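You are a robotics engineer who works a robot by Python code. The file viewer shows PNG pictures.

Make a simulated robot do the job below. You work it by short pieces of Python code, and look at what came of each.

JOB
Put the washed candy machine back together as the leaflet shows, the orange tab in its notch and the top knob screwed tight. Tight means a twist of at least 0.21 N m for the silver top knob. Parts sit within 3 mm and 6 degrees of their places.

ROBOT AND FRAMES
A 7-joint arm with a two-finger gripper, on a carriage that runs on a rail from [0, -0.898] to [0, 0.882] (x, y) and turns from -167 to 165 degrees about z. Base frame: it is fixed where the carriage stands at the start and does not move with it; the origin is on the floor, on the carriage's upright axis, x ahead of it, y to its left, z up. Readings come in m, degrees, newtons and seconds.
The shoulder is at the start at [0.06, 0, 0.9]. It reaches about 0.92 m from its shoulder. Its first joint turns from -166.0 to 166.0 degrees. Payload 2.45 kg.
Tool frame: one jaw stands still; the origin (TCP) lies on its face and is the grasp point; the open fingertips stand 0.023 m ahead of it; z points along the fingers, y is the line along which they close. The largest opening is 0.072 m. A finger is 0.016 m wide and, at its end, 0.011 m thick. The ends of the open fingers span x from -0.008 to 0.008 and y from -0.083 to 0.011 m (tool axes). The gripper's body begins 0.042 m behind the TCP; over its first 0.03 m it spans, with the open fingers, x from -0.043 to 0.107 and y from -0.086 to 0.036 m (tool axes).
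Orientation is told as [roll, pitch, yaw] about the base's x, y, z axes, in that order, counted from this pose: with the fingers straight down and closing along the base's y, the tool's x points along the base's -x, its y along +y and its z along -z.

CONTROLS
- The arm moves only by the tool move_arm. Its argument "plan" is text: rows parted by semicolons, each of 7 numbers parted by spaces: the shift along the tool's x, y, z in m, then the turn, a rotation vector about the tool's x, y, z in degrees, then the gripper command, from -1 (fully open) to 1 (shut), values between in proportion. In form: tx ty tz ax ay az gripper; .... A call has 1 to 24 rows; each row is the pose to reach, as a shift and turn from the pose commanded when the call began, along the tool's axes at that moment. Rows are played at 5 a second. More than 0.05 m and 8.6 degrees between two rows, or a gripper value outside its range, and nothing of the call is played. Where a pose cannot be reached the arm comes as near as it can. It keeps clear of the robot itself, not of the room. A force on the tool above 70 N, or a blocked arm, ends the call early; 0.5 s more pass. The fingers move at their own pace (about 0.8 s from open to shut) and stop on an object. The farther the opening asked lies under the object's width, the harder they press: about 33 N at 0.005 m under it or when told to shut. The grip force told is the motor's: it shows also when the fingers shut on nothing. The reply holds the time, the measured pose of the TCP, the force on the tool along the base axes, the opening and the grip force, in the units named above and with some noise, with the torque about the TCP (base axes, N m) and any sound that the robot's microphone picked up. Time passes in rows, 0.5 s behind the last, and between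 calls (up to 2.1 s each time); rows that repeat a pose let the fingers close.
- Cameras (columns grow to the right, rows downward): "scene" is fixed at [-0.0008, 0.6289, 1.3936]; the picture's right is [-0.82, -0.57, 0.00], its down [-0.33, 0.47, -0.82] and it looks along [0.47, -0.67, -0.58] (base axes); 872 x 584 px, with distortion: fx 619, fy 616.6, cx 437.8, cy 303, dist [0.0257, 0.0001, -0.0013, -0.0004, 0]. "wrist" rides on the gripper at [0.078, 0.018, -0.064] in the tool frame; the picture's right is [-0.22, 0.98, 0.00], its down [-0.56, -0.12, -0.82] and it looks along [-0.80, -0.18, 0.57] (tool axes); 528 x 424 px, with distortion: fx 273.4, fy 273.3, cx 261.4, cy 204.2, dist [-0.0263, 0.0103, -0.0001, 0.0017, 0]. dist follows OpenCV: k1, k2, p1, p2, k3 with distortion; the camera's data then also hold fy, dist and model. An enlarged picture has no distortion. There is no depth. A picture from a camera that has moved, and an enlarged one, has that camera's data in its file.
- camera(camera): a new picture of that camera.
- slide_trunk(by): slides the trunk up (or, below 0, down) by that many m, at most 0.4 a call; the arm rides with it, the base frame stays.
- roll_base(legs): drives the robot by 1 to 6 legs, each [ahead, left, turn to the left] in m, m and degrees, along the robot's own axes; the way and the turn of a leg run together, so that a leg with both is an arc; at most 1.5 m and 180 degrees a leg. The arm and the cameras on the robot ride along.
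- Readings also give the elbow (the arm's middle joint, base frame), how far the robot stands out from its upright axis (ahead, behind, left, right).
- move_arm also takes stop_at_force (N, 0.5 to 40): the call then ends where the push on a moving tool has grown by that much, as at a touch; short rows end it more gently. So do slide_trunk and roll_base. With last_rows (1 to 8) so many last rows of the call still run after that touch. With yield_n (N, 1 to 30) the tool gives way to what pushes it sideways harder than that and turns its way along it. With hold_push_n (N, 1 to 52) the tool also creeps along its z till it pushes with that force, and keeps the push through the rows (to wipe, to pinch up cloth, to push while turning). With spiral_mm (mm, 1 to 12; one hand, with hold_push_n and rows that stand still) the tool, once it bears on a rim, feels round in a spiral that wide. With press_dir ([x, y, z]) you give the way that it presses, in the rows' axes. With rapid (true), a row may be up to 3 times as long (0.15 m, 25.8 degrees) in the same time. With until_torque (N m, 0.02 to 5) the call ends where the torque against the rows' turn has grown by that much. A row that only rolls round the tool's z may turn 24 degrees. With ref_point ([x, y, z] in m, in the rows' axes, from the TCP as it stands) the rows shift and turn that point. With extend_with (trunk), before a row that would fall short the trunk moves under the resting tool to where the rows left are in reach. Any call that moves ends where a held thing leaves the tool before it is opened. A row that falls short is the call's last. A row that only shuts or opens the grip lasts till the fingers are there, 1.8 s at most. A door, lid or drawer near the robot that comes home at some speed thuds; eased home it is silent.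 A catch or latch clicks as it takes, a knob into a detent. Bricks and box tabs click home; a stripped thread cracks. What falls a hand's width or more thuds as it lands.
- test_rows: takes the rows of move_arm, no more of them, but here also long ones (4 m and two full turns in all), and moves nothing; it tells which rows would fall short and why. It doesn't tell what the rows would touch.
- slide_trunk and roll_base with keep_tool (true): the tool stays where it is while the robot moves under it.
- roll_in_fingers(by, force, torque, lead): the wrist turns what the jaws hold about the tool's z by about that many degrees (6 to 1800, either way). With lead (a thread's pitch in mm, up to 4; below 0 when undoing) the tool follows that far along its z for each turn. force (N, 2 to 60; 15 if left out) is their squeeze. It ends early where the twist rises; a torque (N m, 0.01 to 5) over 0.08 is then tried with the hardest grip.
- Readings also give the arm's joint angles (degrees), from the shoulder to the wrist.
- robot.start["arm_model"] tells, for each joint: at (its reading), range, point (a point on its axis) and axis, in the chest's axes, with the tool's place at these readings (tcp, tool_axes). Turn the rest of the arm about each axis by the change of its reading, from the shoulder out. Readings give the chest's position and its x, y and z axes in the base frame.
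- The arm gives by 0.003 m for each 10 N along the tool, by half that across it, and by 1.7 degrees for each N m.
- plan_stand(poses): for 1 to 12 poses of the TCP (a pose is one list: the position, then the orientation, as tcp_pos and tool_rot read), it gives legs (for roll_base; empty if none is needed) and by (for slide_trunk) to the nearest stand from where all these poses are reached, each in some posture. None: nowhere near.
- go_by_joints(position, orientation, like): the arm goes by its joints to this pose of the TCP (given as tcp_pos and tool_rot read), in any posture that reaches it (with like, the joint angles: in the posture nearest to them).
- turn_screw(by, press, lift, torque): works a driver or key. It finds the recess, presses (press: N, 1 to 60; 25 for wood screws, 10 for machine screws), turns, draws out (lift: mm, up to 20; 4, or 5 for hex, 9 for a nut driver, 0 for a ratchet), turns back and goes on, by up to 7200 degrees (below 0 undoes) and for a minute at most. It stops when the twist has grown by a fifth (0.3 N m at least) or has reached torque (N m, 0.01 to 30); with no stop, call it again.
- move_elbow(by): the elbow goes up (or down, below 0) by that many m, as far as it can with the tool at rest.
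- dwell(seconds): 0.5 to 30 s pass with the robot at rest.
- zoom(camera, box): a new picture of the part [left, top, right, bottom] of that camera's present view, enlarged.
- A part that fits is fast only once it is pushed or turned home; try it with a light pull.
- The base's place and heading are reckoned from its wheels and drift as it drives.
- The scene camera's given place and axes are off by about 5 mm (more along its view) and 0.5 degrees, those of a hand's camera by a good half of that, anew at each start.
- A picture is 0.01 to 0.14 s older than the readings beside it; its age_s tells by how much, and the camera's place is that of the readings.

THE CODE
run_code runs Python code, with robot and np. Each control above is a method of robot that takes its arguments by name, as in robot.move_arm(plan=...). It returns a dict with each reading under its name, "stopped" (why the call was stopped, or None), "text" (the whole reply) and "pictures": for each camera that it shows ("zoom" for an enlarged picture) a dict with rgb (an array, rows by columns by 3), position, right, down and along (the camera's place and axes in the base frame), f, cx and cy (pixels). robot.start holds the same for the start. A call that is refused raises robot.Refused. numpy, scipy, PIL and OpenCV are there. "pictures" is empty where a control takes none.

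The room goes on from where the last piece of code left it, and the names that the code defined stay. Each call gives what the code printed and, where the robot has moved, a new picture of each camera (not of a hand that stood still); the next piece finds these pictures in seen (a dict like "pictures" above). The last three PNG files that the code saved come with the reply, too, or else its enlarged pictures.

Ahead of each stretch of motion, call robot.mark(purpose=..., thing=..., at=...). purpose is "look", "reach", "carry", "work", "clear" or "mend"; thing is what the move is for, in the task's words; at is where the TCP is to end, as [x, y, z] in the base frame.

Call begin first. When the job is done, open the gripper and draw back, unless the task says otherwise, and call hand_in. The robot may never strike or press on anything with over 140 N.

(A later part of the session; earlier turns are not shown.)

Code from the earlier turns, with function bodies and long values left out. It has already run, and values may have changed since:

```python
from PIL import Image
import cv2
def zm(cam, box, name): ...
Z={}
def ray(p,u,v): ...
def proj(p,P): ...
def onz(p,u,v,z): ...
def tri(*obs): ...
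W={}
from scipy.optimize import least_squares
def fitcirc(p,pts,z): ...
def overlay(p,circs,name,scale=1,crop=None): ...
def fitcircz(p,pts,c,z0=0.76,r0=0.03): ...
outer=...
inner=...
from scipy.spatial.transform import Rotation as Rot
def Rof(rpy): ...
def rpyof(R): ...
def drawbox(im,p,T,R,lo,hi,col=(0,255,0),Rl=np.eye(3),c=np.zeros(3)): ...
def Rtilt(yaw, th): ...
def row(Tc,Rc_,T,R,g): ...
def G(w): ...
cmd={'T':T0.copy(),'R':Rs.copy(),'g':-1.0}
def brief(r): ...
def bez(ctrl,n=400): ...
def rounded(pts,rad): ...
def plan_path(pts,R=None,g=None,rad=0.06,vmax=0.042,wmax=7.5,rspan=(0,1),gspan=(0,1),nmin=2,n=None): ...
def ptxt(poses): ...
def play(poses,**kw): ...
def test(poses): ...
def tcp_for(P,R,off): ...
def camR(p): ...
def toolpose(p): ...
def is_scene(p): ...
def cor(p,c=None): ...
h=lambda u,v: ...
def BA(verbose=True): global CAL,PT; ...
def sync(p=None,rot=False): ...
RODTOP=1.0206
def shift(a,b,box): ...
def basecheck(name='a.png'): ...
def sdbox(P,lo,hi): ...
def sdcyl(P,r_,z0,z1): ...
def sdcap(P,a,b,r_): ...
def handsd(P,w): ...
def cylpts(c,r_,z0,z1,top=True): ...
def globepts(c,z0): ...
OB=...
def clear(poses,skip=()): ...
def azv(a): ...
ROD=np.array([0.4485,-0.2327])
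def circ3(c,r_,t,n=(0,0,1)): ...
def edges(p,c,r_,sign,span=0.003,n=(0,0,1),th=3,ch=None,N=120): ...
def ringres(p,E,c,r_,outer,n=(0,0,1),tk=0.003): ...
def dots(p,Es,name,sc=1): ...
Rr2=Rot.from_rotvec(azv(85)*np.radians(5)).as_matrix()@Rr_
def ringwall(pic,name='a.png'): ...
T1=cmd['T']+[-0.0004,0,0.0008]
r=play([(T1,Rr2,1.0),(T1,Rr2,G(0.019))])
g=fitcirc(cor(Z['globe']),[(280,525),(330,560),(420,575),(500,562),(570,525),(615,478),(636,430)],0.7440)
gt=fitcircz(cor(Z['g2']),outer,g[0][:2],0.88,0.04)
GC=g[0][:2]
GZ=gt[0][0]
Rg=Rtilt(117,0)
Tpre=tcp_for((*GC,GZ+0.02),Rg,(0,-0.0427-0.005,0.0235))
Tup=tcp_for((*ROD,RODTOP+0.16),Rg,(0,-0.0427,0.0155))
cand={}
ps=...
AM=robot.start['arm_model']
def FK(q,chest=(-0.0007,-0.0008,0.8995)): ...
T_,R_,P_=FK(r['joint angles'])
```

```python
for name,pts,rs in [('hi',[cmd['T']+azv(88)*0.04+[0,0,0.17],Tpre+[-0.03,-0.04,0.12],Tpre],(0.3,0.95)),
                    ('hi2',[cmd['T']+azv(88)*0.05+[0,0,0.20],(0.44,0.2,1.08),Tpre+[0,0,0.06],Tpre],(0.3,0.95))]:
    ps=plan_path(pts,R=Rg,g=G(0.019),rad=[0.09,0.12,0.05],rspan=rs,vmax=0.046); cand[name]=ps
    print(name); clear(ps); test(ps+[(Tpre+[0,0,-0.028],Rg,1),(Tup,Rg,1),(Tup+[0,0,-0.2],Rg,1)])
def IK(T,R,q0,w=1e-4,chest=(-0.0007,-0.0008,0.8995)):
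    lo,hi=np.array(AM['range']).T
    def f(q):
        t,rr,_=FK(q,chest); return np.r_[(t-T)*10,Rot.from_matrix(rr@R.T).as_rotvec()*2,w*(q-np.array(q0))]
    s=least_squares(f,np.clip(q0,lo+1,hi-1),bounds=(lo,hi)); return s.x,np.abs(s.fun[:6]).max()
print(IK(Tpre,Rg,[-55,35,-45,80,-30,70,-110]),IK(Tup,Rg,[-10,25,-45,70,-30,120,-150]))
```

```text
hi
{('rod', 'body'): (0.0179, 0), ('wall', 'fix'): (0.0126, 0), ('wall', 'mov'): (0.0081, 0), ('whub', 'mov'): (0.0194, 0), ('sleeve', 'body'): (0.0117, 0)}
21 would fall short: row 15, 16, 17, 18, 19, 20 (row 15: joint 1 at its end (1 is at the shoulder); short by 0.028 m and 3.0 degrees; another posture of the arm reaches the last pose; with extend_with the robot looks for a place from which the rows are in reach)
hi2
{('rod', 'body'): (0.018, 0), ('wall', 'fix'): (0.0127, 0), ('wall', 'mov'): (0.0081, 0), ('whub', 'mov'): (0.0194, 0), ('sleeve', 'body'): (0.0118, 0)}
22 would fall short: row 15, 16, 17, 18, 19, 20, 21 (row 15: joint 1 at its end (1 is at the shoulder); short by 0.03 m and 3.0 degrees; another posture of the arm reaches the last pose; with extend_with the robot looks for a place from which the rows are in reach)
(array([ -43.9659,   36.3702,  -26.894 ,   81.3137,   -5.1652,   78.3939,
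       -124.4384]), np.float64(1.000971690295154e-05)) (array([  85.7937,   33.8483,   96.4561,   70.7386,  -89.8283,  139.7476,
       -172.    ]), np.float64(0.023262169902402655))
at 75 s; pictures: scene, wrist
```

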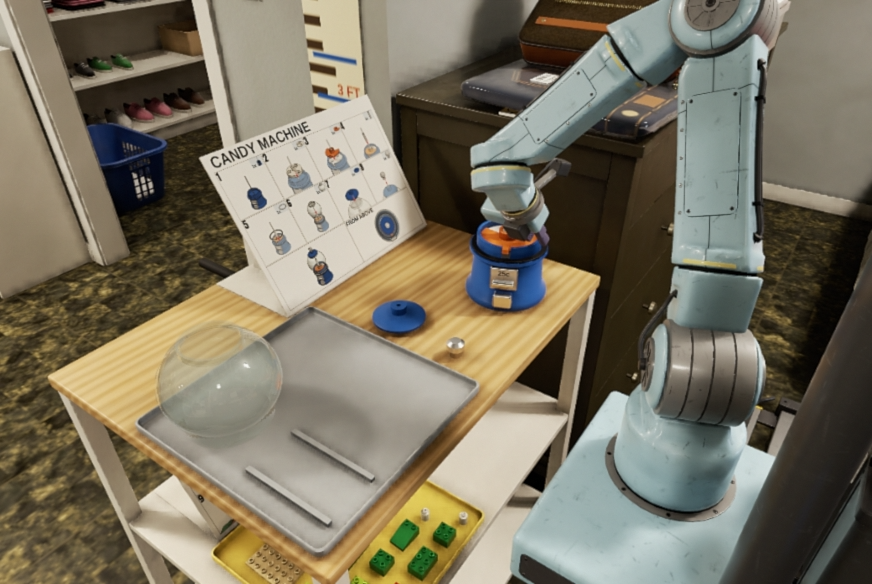

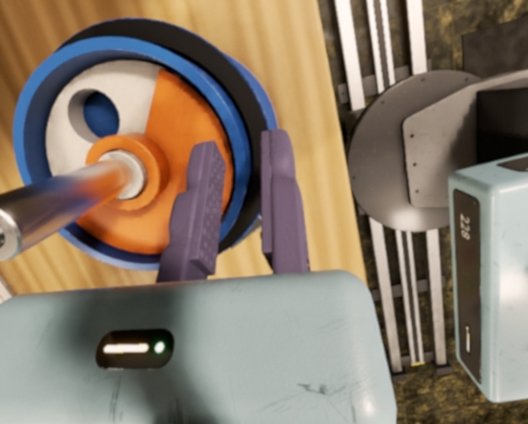

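```python
Rg=Rtilt(85,0)
Tpre=tcp_for((*GC,GZ+0.065),Rg,(0,-0.0427-0.005,0.0235))
Tr=cmd['T']+azv(88)*0.10+[0,0,0.085]
ps=plan_path([cmd['T']+azv(88)*0.03+[0,0,0.04],Tr],rad=0.03,vmax=0.035); clear(ps); test(ps)
q0,e=IK(Tr,Rr2,r['joint angles']); q1,e1=IK(Tpre,Rg,[-45,33,-25,75,-10,85,-95]); print(q0,e,q1,e1)
sim=[FK(q0+(q1-q0)*u) for u in np.linspace(0,1,15)]
for T_,R_,P_ in sim: print(T_,rpyof(R_),'elbow',P_[3])
clear(ps+[(a,b,cmd['g']) for a,b,c in sim])
Tup=tcp_for((*ROD,RODTOP+0.16),Rg,(0,-0.0427,0.0155))
for dz in (0,0.1,0.15,0.2): print(dz,IK(Tup,Rg,[10,20,-25,70,-20,110,-150],chest=(-0.0007,-0.0008,0.8995+dz)))
```

```text
{('rod', 'body'): (0.0187, 0), ('wall', 'fix'): (0.0125, 0), ('wall', 'mov'): (0.0077, 0), ('whub', 'mov'): (0.0194, 0), ('sleeve', 'body'): (0.0125, 0)}
6 every row is in reach
[-113.6852  -15.6398 -105.1504  124.267   -76.1548   90.2726  -79.9129] 7.505894327186624e-06 [-45.123   35.5073 -25.9934  74.1633 -10.3006  87.7271 -91.5998] 1.2076240002952432e-06
[ 0.3877 -0.1149  0.9738] [ 6.0962 34.8477 88.4922] elbow [ 0.141  -0.095   1.2876]
[ 0.3953 -0.0974  1.0034] [ 0.8742 33.1342 83.5232] elbow [ 0.1242 -0.0743  1.2952]
[ 0.4027 -0.076   1.0303] [-3.5829 31.2005 79.7317] elbow [ 0.1111 -0.0512  1.3007]
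[ 0.4104 -0.0509  1.0537] [-7.2582 29.1887 77.063 ] elbow [ 0.1021 -0.0263  1.3041]
[ 0.4188 -0.0225  1.0726] [-10.1504  27.196   75.4242] elbow [ 0.0973 -0.0004  1.3054]
[0.4284 0.0088 1.0862] [-12.2598  25.2696  74.7013] elbow [0.0969 0.026  1.3045]
[0.4393 0.0422 1.094 ] [-13.5856  23.407   74.7678] elbow [0.101  0.052  1.3016]
[0.4517 0.0768 1.0956] [-14.1306  21.5593  75.4873] elbow [0.1093 0.0769 1.2965]
[0.4654 0.1117 1.0912] [-13.9095  19.6383  76.7132] elbow [0.1216 0.1002 1.2895]
[0.4802 0.1462 1.0809] [-12.9577  17.5278  78.2859] elbow [0.1378 0.1211 1.2805]
[0.4957 0.1794 1.0654] [-11.3366  15.0982  80.0319] elbow [0.1572 0.1392 1.2696]
[0.5115 0.2106 1.0456] [-9.1318 12.2226 81.7657] elbow [0.1794 0.1539 1.257 ]
[0.5272 0.2395 1.0227] [-6.4438  8.7928 83.2957] elbow [0.2039 0.1648 1.2428]
[0.5426 0.2657 0.998 ] [-3.3727  4.7316 84.4332] elbow [0.2301 0.1717 1.227 ]
[0.5577 0.2889 0.973 ] [-0. -0. 85.] elbow [0.2572 0.1743 1.2099]
{('rod', 'body'): (0.0187, 0), ('wall', 'fix'): (0.0125, 0), ('wall', 'mov'): (0.0077, 0), ('whub', 'mov'): (0.0194, 0), ('sleeve', 'body'): (0.0125, 0)}
0 (array([  11.7344,    9.5516,  -26.9266,   73.3208,  -37.4129,  121.4898,
       -164.4802]), np.float64(1.2717273548803374e-05))
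0.1 (array([  10.1991,    8.0013,  -26.6555,   92.9201,  -25.3301,   95.7929,
       -151.2257]), np.float64(7.88954265626811e-06))
0.15 (array([  10.0815,    9.0574,  -26.7952,  100.5651,  -20.229 ,   84.7324,
       -147.479 ]), np.float64(1.3814236915823807e-05))
0.2 (array([  10.2033,   11.2339,  -27.022 ,  107.1006,  -15.0265,   74.218 ,
       -145.0992]), np.float64(1.8875580434786272e-05))
at 75 s; pictures: scene, wrist
```

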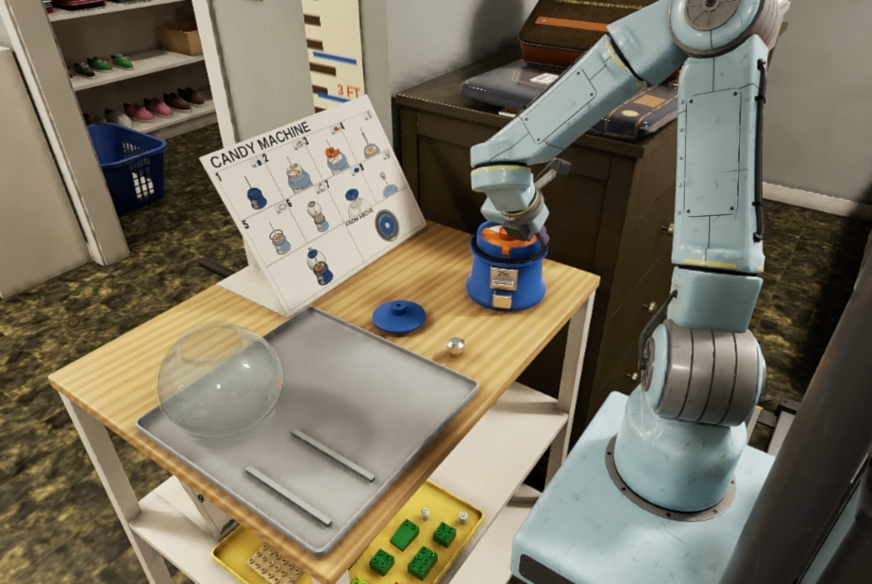

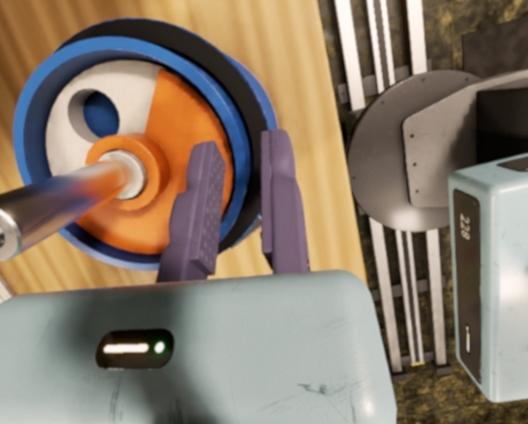

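```python
robot.mark(purpose='clear',thing='black ring',at=list(map(float,Tr)))
r=play(ps)
Tpre=tcp_for((*GC,GZ+0.055),Rg,(0,-0.0427-0.005,0.0235))
q1,e1=IK(Tpre,Rg,[-38,33,-12,75,-15,85,-90])
robot.mark(purpose='reach',thing='clear globe',at=list(map(float,Tpre)))
r=robot.go_by_joints(position=list(map(float,Tpre)),orientation=[0,0,85.0],like=list(map(float,q1))); brief(r)
cmd.update(T=Tpre.copy(),R=Rg)
W['gp']=zm('wrist',[50,0,330,200],'a.png')
def enh(p,name,k=4,sc=2,s=20):
    im=p['rgb'].astype(float); m=cv2.GaussianBlur(im,(0,0),s); o=np.clip(128+(im-m)*k,0,255).astype('uint8')
    if name: Image.fromarray(cv2.resize(o,None,fx=sc,fy=sc,interpolation=cv2.INTER_CUBIC)).save(name)
    q=dict(p); q['rgb']=o; return q
overlay(cor(W['gp']),[(*GC,GZ,0.043),(*GC,GZ,0.039)],'a.png',2)
print(toolpose(W['gp'])[0]-Tpre)
b=basecheck('b.png')
```

```text
{'time': 76.4, 'tcp_pos': [0.3884, -0.115, 0.972], 'tool_rot': [6.2, 34.7, 88.5], 'wrist_force': [-0.6, -0.7, 0.2], 'wrist_torque': [-0.02, -0.01, 0.04], 'width': 0.0189, 'gripper_force': 0.0, 'joint angles': [-114.4, -15.3, -106.3, 124.3, -75.7, 89.6, -80.0], 'stopped': None}
  EXTRA {"joints allow a turn about the tool's z of": [250.0, -90.0]}
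  meas-cmd mm [ 0.7423 -0.1436 -1.8249] deg [ 0.1497  0.0813 -0.0514]
{'time': 80.6, 'tcp_pos': [0.558, 0.2889, 0.9622], 'tool_rot': [0.2, 0.0, 84.8], 'wrist_force': [0.0, -0.4, -0.5], 'wrist_torque': [-0.01, 0.0, 0.01], 'width': 0.0189, 'gripper_force': 0.0, 'joint angles': [-37.3, 34.3, -12.1, 75.5, -17.3, 84.5, -84.3], 'stopped': None}
[ 0.0002 -0.0009  0.    ]
base shift px (0.37mm/px): coin (-0.05, 0.09, 0.979) right (-0.06, -0.22, 0.998) left (0.03, -0.11, 0.996)
at 81 s; pictures: scene, wrist, a.png, b.png
```

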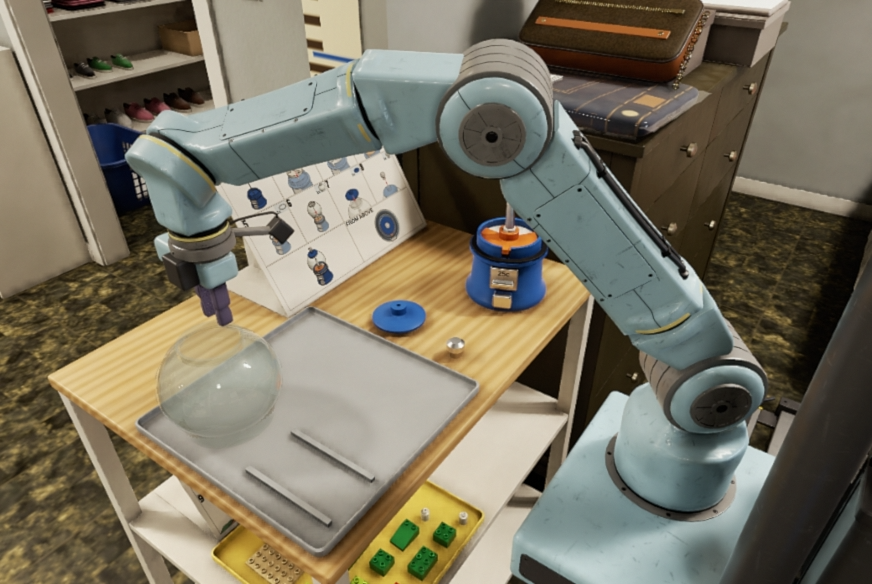

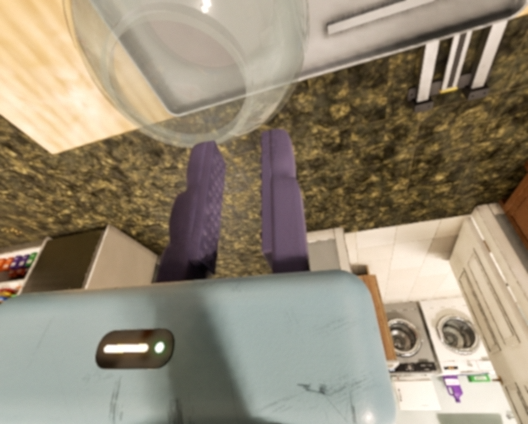

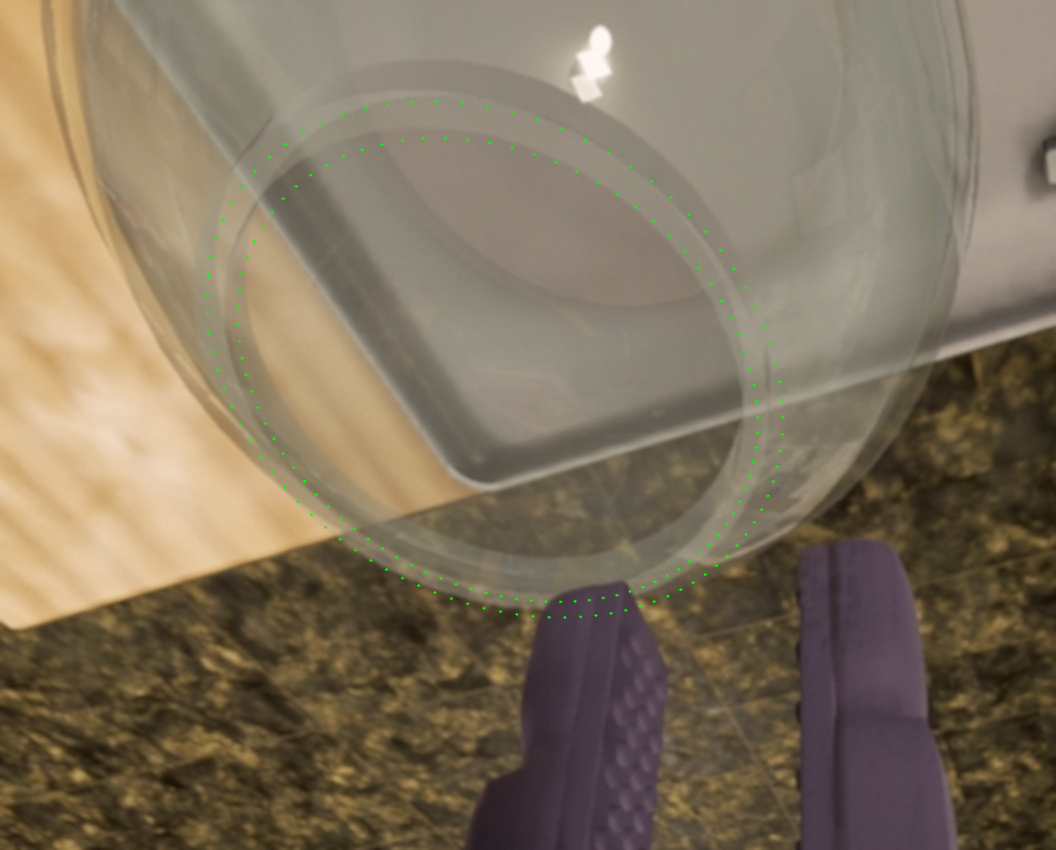

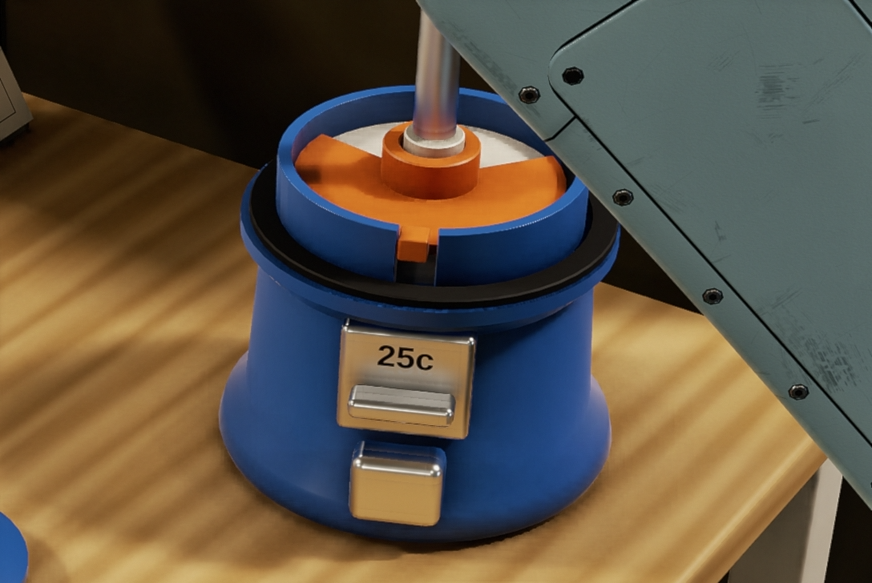

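```python
pw=cor(W['gp']); pz=cor(Z['g2'])
wo=np.array([h(*q) for q in [(420,89),(520,104),(600,140),(700,222),(768,350),(480,602),(400,570),(205,290),(340,101),(680,585)]])
wi=np.array([h(*q) for q in [(430,127),(520,142),(600,178),(680,250),(340,141),(228,300),(480,585),(745,400)]])
D=[(pw,wo,0),(pw,wi,1),(pz,np.array(outer,float),0),(pz,np.array(inner,float),1)]
f=least_squares(lambda x:np.concatenate([ringres(p,E,x[:3],x[3+k],True,tk=0) for p,E,k in D]),[*GC,GZ,.043,.039],loss='cauchy',f_scale=0.0004,x_scale=1e-3); print(f.x,np.abs(f.fun).max())
gx=f.x
print('neck bottom',fitcircz(pz,[(160,430),(250,463),(340,471),(450,452),(560,408),(650,335),(688,250)],gx[:2],0.875,0.043), fitcircz(pw,[h(*q) for q in [(430,59),(520,73),(620,120),(700,195)]],gx[:2],.875,.043))
overlay(enh(pw,None,3),[(*gx[:3],gx[3]),(*gx[:3],gx[4]),(*gx[:2],gx[2]-.009,gx[3]),(*gx[:2],.744,.058)],'a.png',2)
overlay(enh(cor(Z['globe']),None,3),[(*gx[:3],gx[3]),(*gx[:2],.744,.062),(*gx[:2],.764,.062),(*gx[:2],.818,.081)],'b.png',1)
```

```text
[0.6062 0.2837 0.8835 0.0432 0.0391] 0.001131474948298114
neck bottom (array([0.8735, 0.0425]), np.float64(0.00044347320005787283)) (array([0.8733, 0.0427]), np.float64(0.0003364764558969266))
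at 81 s; pictures: a.png, b.png
```

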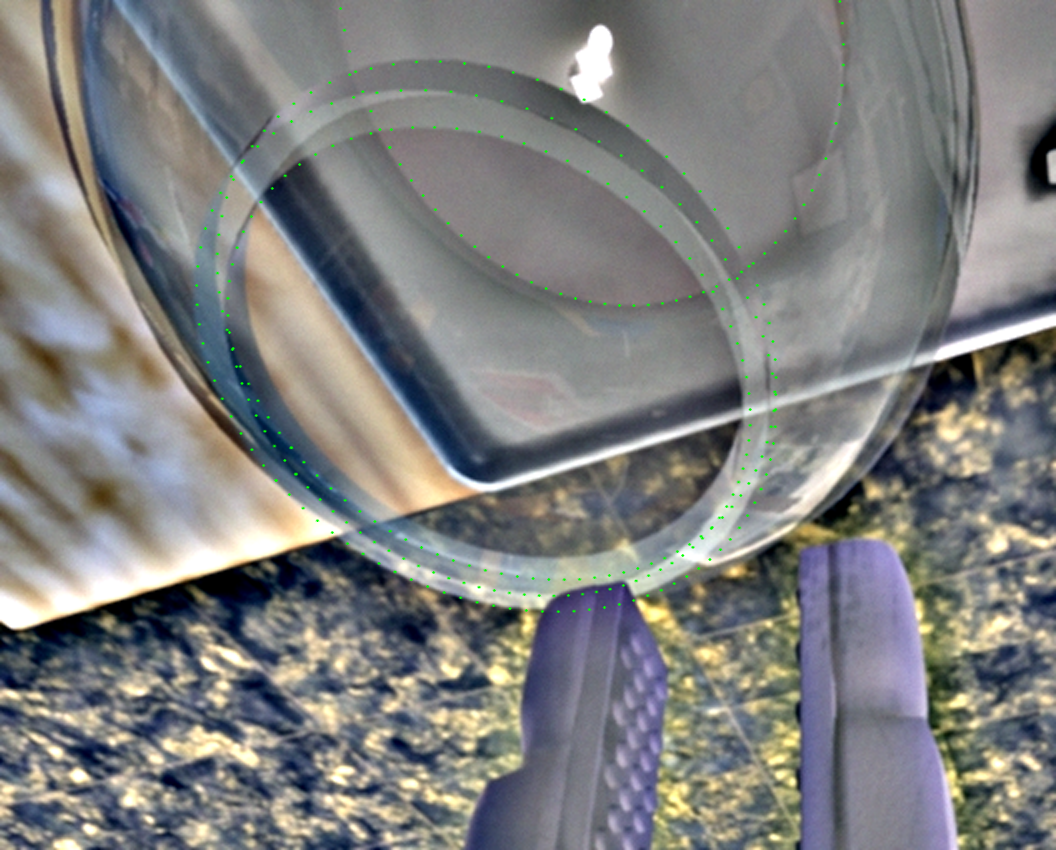

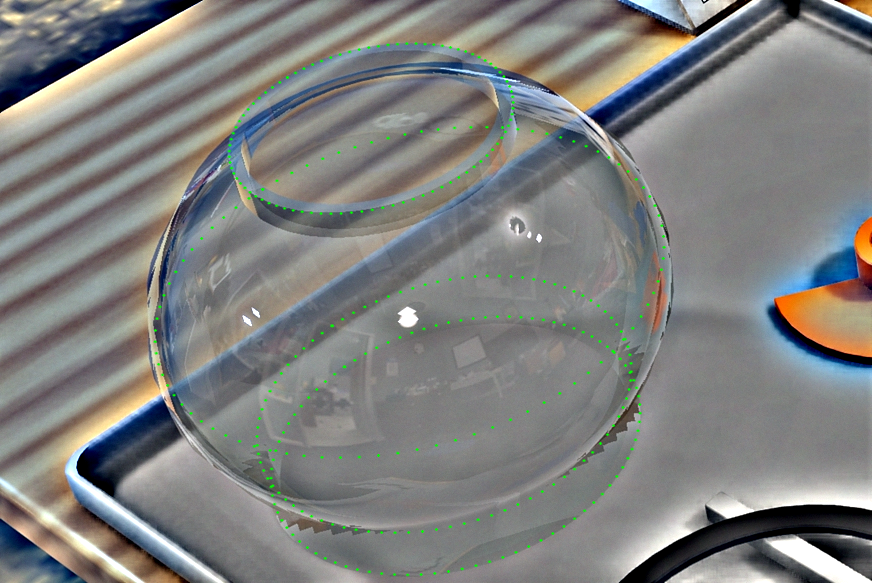

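```python
GC=gx[:2].copy(); GZ=gx[2]
Tg=tcp_for((*GC,GZ-0.0092),Rg,(0,-0.0432-0.0003,0.0233))
o=Rg@[0,1,0]
ps=[(Tg+o*a+[0,0,z],Rg,cmd['g']) for a,z in [(.005,.058),(.005,.046),(.0045,.032),(.004,.019),(.0035,.009),(.0025,.003),(.001,.0006),(0,0)]]
robot.mark(purpose='reach',thing='clear globe',at=list(map(float,Tg)))
r=play(ps+[(Tg,Rg,1.0)]*2)
W['gg']=zm('wrist',[20,0,340,256],'a.png')
Z['gg']=zm('scene',[130,290,320,450],'b.png')
print(toolpose(W['gg'])[0]-Tg)
overlay(enh(cor(W['gg']),None,3),[(*gx[:3],gx[3]),(*gx[:3],gx[4]),(*gx[:2],.744,.058)],'a.png',2)
```

```text
{'time': 83.2, 'tcp_pos': [0.5631, 0.2892, 0.8975], 'tool_rot': [0.1, -0.1, 84.8], 'wrist_force': [-0.2, 1.0, 1.7], 'wrist_torque': [0.04, 0.16, 0.01], 'width': 0.0052, 'gripper_force': 32.3, 'joint angles': [-36.3, 37.6, -10.8, 81.3, -12.7, 72.9, -80.9], 'stopped': None}
  EXTRA {'mean force': [0.15, -0.38, 1.17], "joints allow a turn about the tool's z of": [350.0, -110.0]}
  meas-cmd mm [ 0.1925  1.6892 -0.0989] deg [ 0.1085  0.0907 -0.1999]
[-0.0001 -0.     -0.0003]
at 83 s; pictures: scene, wrist, b.png, a.png
```

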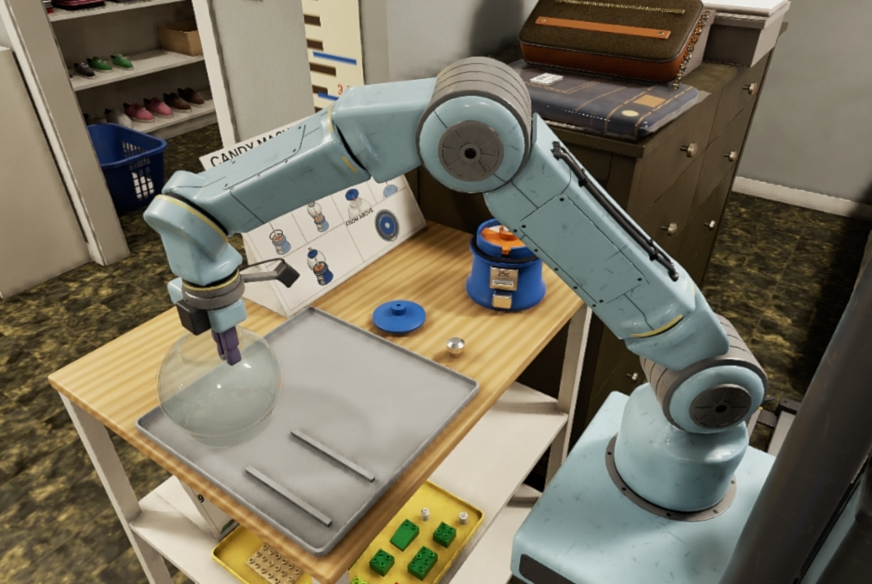

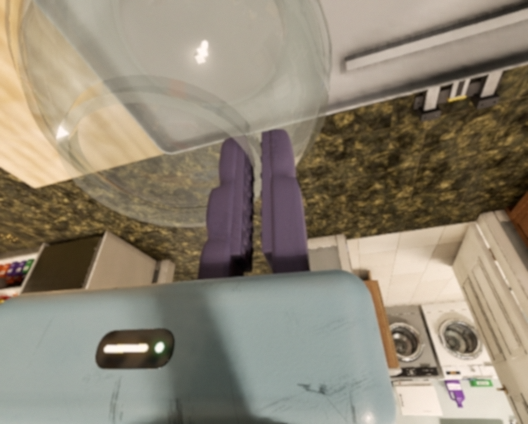

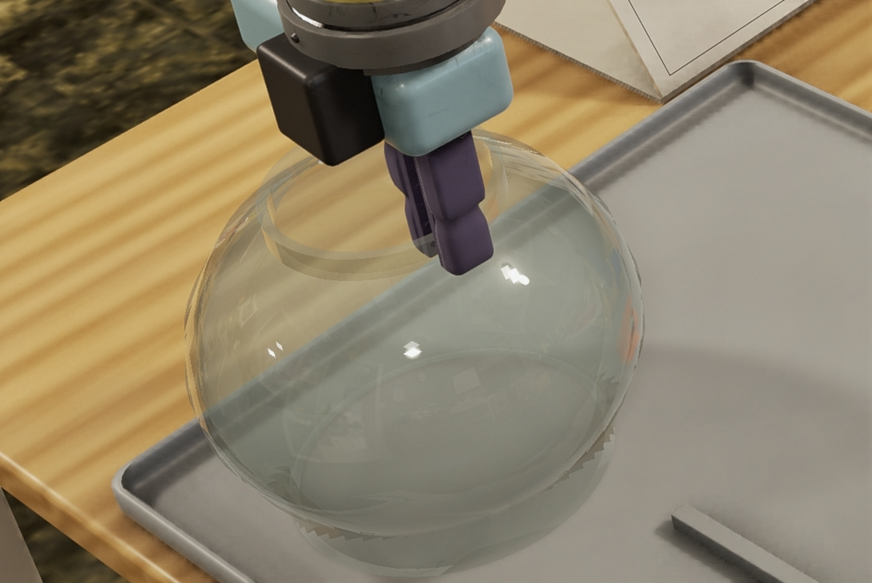

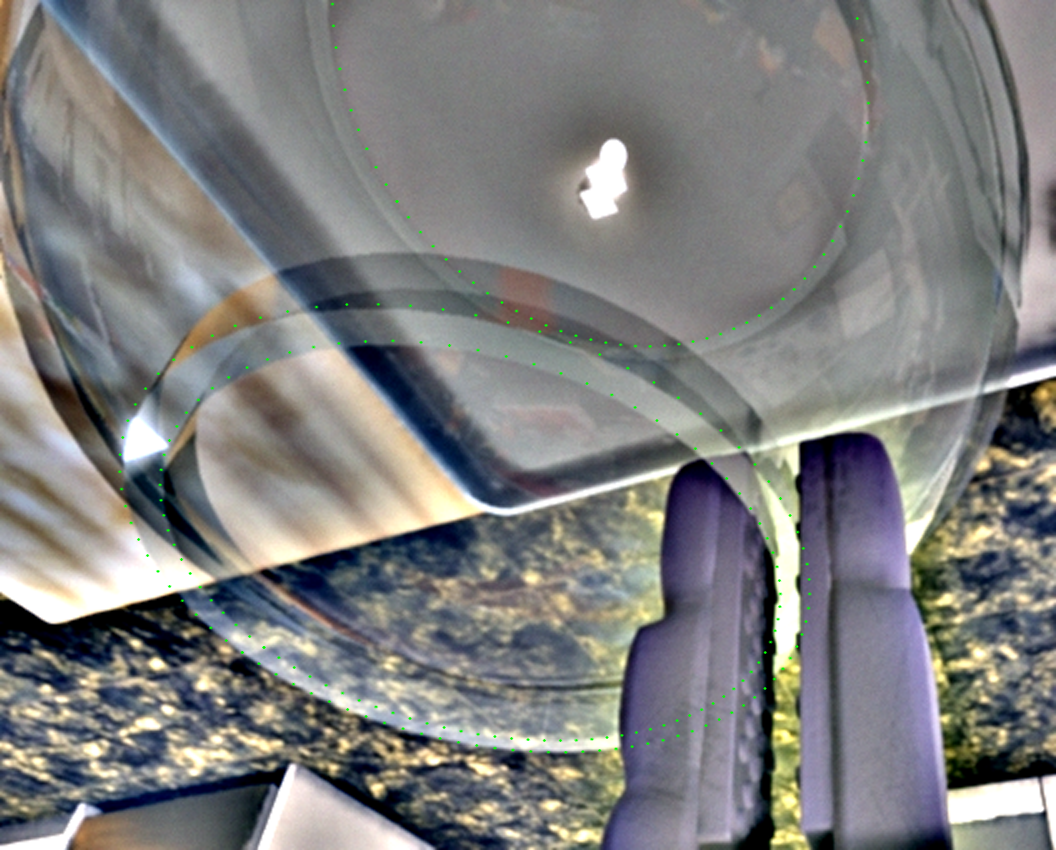

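```python
Tn,Rn=toolpose(W['gg']); glT=Rg.T@(np.array([*GC,0.7437])-Tn); print(glT)
robot.mark(purpose='carry',thing='clear globe',at=list(map(float,tcp_for((*ROD,0.842),Rg,glT))))
r=play([(Tg+[0,0,z],Rg,1.0) for z in (.002,.007,.014,.019,.02)])
W['gl']=zm('wrist',[20,0,340,256],'a.png')
Z['gl']=zm('scene',[130,290,320,450],'b.png')
Tn,Rn=toolpose(W['gl']); c=Tn+Rn@glT; print(c)
overlay(enh(cor(W['gl']),None,3),[(*c[:2],c[2]+.14,gx[3]),(*c[:2],c[2]+.14,gx[4]),(*c,.058)],'a.png',2)
overlay(enh(cor(Z['gl']),None,3),[(*c[:2],c[2]+.14,gx[3]),(*c,.062)],'b.png',1)
```

```text
[-0.     -0.0436  0.1536]
{'time': 84.6, 'tcp_pos': [0.5629, 0.2865, 0.9185], 'tool_rot': [0.1, -0.1, 84.8], 'wrist_force': [-0.5, -0.9, -3.8], 'wrist_torque': [-0.02, 0.11, -0.03], 'width': 0.0048, 'gripper_force': 31.4, 'joint angles': [-36.2, 36.5, -10.8, 79.6, -14.2, 76.2, -81.9], 'stopped': None}
  EXTRA {"joints allow a turn about the tool's z of": [350.0, -110.0]}
  meas-cmd mm [-0.0075 -1.0108  0.9011] deg [ 0.1085  0.0907 -0.1999]
[0.6059 0.2839 0.7642]
at 85 s; pictures: scene, wrist, a.png, b.png
```

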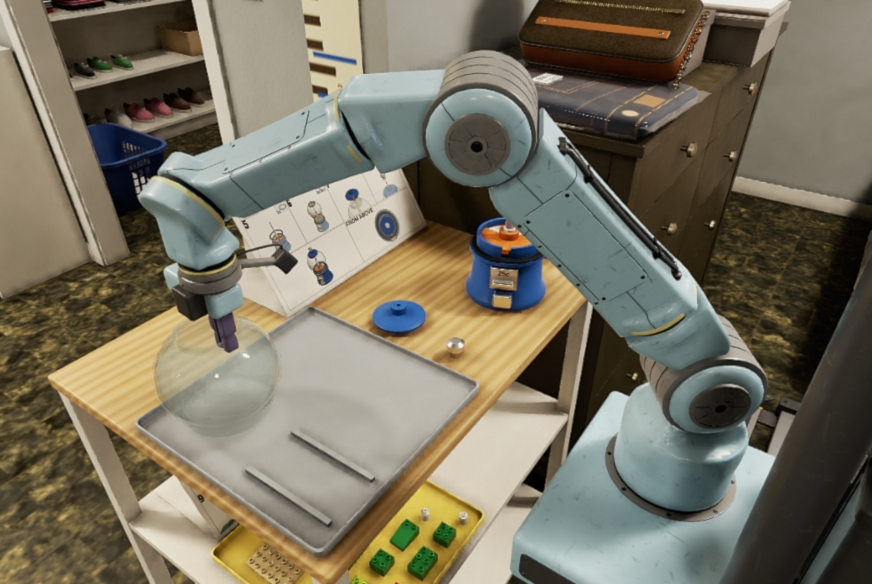

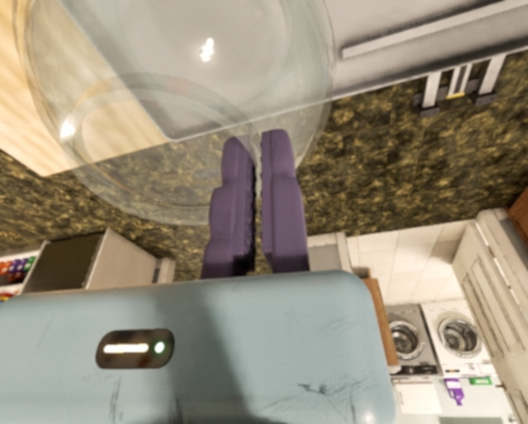

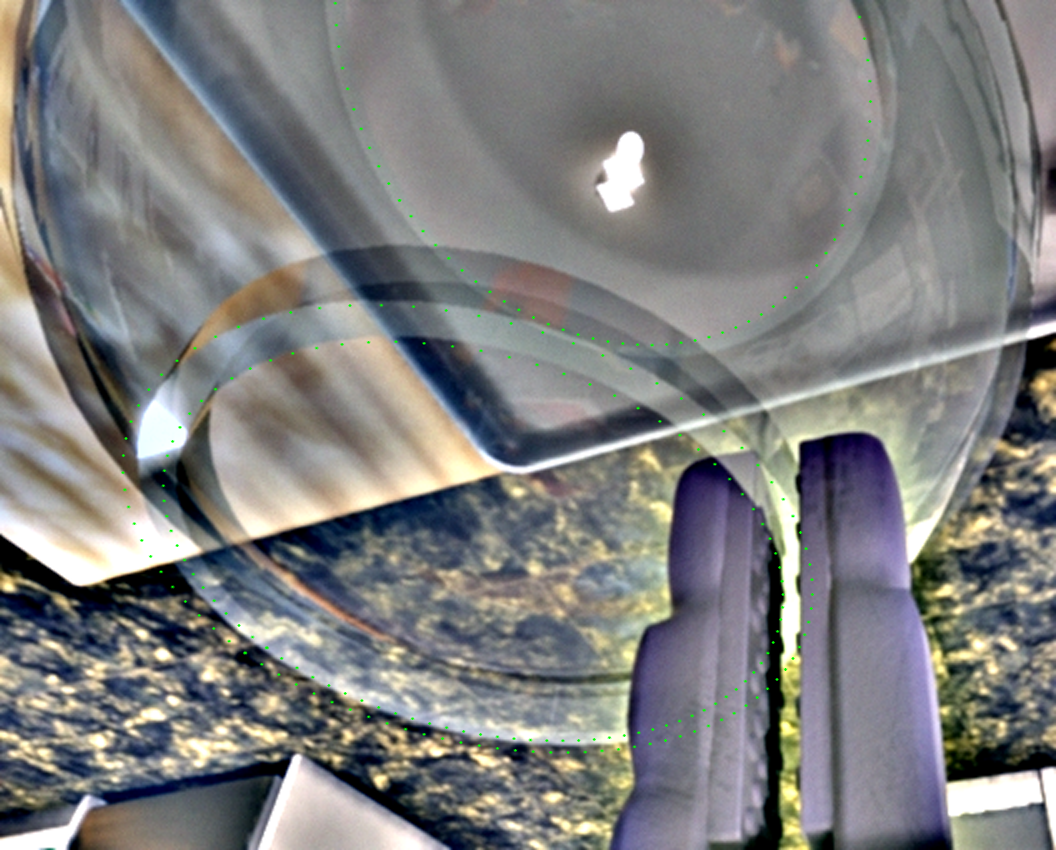

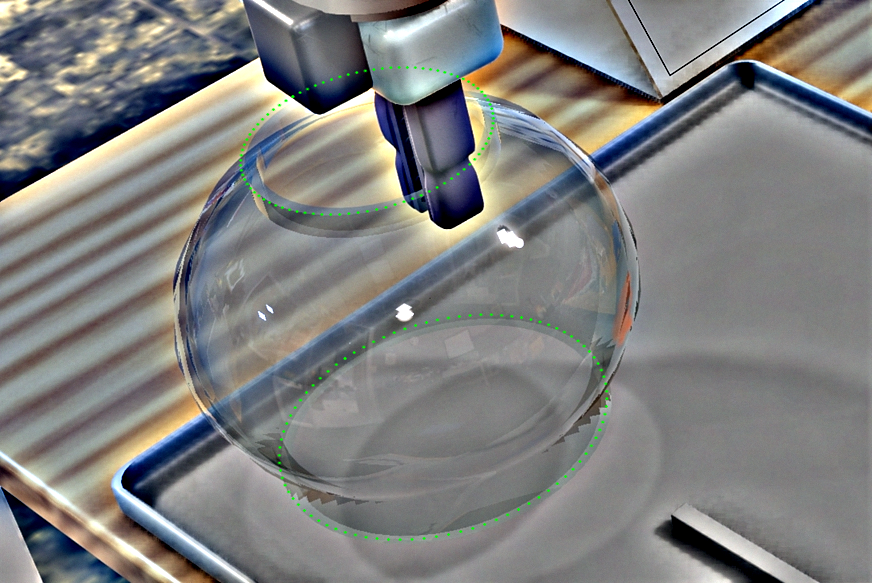

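```python
glT=glT+[0,0.002,0]
for yaw in (85,70):
    Rg2=Rtilt(yaw,0)
    Tup=tcp_for((*ROD,RODTOP+0.022),Rg2,glT)
    ps=plan_path([cmd['T']+[-0.01,-0.02,0.10],Tup+[0.04,0.19,0],Tup,Tup+[0,0,-0.03]],R=Rg2,rad=[0.07,0.10,0.025],vmax=0.033)
    print(yaw); test(ps[1::2]+[(Tup+[0,0,-0.2],Rg2,1)]); cand[yaw]=ps
for T,R,_ in ps[-12:]: print(T+R@glT-[*ROD,RODTOP])
```

```text
85
13 every row is in reach
70
12 every row is in reach
[ 0.072   0.2822 -0.0306]
[ 0.0626  0.2545 -0.0152]
[ 0.0534  0.2255 -0.0022]
[0.0447 0.1953 0.0081]
[0.0364 0.1642 0.0156]
[0.0286 0.1324 0.0203]
[0.0213 0.1001 0.022 ]
[0.0144 0.0678 0.022 ]
[0.0076 0.0354 0.022 ]
[0.0019 0.0085 0.0175]
[0.0001 0.0003 0.0013]
[ 0.     0.    -0.008]
at 85 s; pictures: scene, wrist
```

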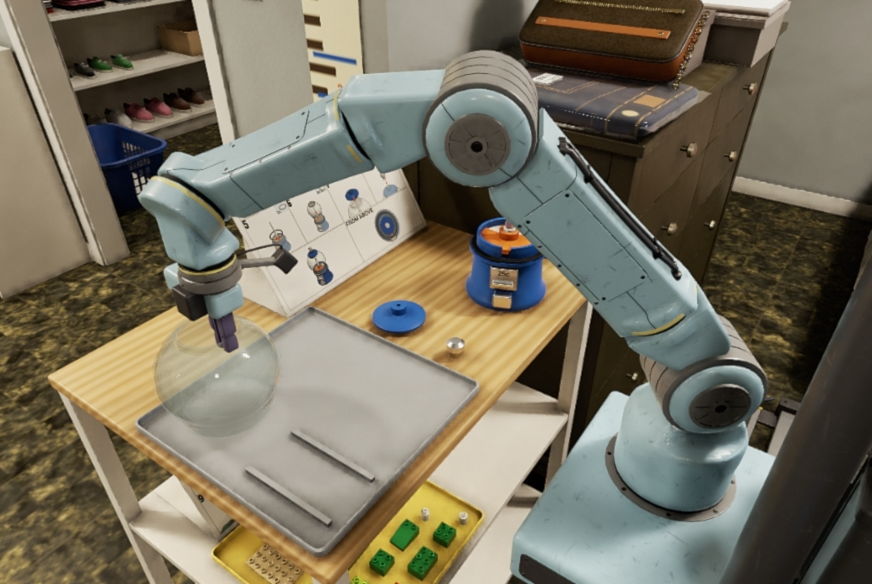

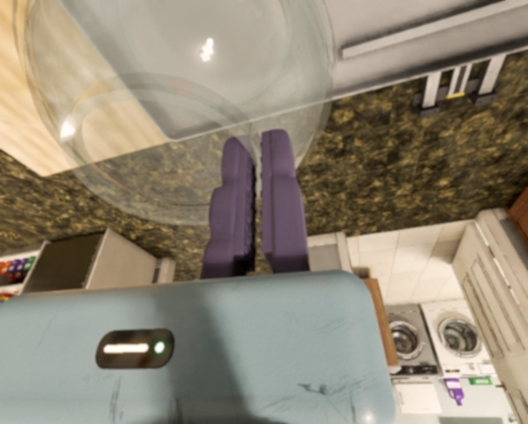

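```python
r=play(cand[70])
def globeview(zbox,glT_=None):
    W['gl']=zm('wrist',[20,0,340,256],'a.png'); Z['gl']=zm('scene',zbox,'b.png')
    Tn,Rn=toolpose(W['gl']); c=Tn+Rn@glT; print(c,Tn-cmd['T'])
    overlay(enh(cor(W['gl']),None,2.5),[(*c[:2],c[2]+.14,gx[3]),(*c[:2],c[2]+.14,gx[4]),(*c,.058)],'a.png',2)
    overlay(cor(Z['gl']),[(*c[:2],c[2]+.14,gx[3]),(*c,.062)],'b.png',1)
globeview([440,40,600,200])
```

```text
{'time': 89.6, 'tcp_pos': [0.4093, -0.2202, 1.1655], 'tool_rot': [0.2, 0.0, 70.3], 'wrist_force': [-0.5, -0.8, -2.5], 'wrist_torque': [0.01, 0.11, 0.0], 'width': 0.0048, 'gripper_force': 31.9, 'joint angles': [4.1, 8.7, -33.5, 80.6, -32.3, 113.0, -144.6], 'stopped': None}
  EXTRA {"joints allow a turn about the tool's z of": [360.0, -30.0]}
  meas-cmd mm [-0.1079 -1.6906 -0.6652] deg [0.0679 0.1881 0.3   ]
[ 0.4473 -0.2341  1.0119] [-0.0005 -0.0019 -0.0005]
at 90 s; pictures: scene, wrist, a.png, b.png
```

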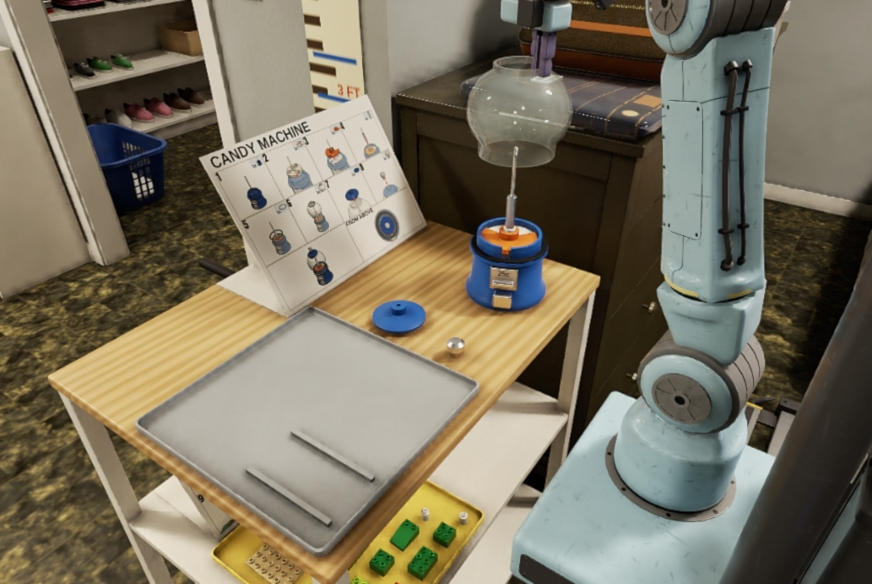

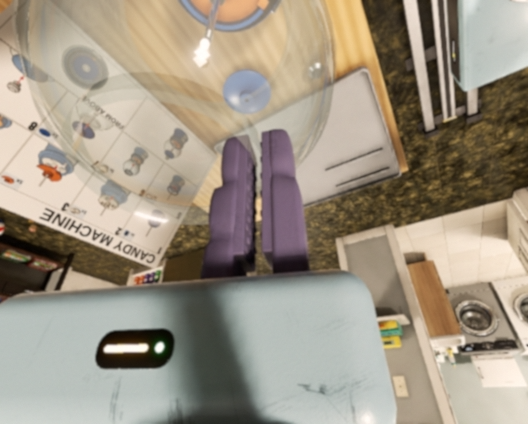

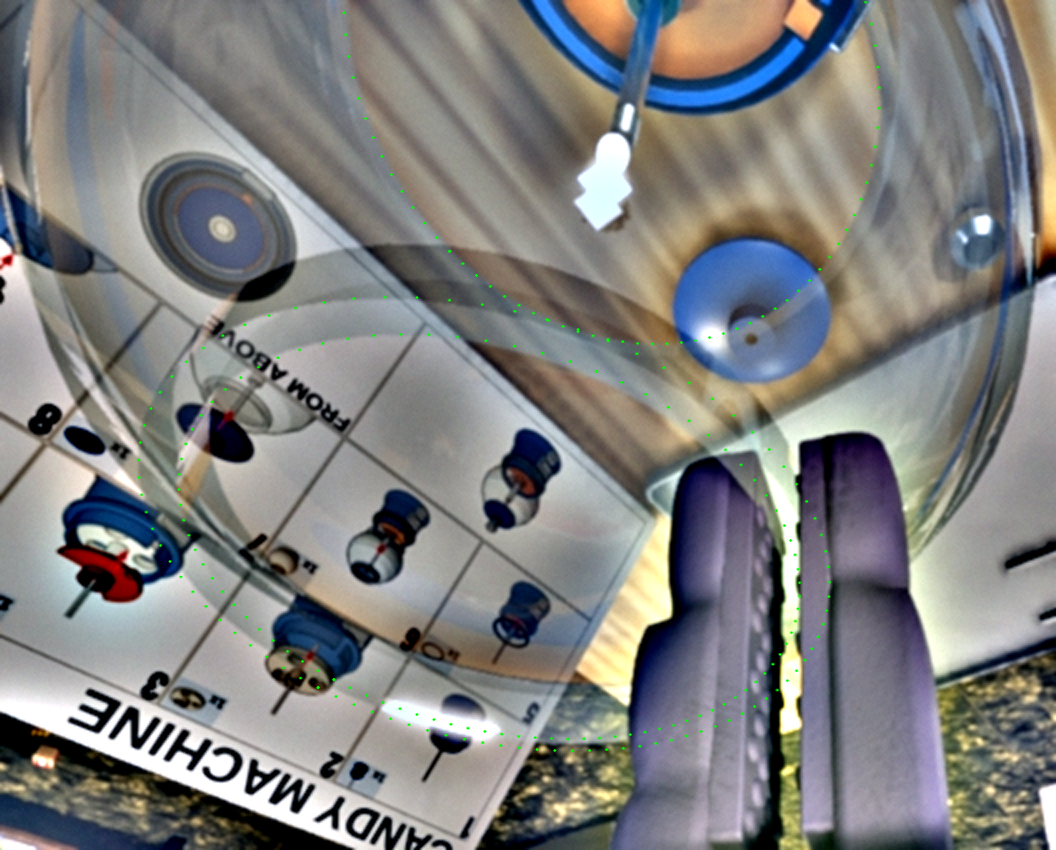

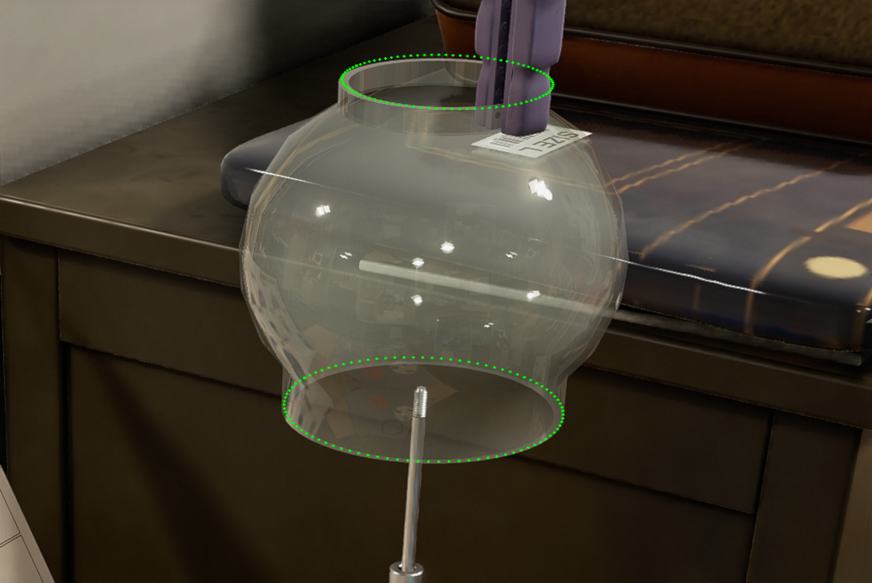

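```python
Tl=tcp_for((*ROD,0.869),Rg2,glT)
ps=plan_path([Tl],vmax=0.02); ps.insert(-1,(Tl+[0,0,0.0015],Rg2,1.0))
r=play(ps)
W['gl']=zm('wrist',[105,0,305,140],'a.png'); Z['gl']=zm('scene',[460,190,560,270],'b.png')
Tn,Rn=toolpose(W['gl']); c=Tn+Rn@glT; print(c,Tn-cmd['T'])
enh(W['gl'],'a.png',2.5)
overlay(enh(cor(W['gl']),None,2.5),[(*c,.058),(*ROD,.8624,.057)],'c.png',2)
```

```text
{'time': 92.1, 'tcp_pos': [0.4095, -0.2182, 1.0236], 'tool_rot': [0.3, 0.0, 70.3], 'wrist_force': [0.1, -0.8, -3.0], 'wrist_torque': [0.06, 0.11, 0.04], 'width': 0.0048, 'gripper_force': 31.6, 'joint angles': [1.0, 10.4, -35.8, 104.3, -16.2, 80.0, -131.9], 'stopped': None}
  EXTRA {"joints allow a turn about the tool's z of": [360.0, -40.0]}
  meas-cmd mm [0.0921 0.3094 1.0348] deg [0.1019 0.2822 0.3   ]
[ 0.448  -0.2328  0.8688] [ 0.0003 -0.0002 -0.    ]
at 92 s; pictures: scene, wrist, b.png, a.png, c.png
```

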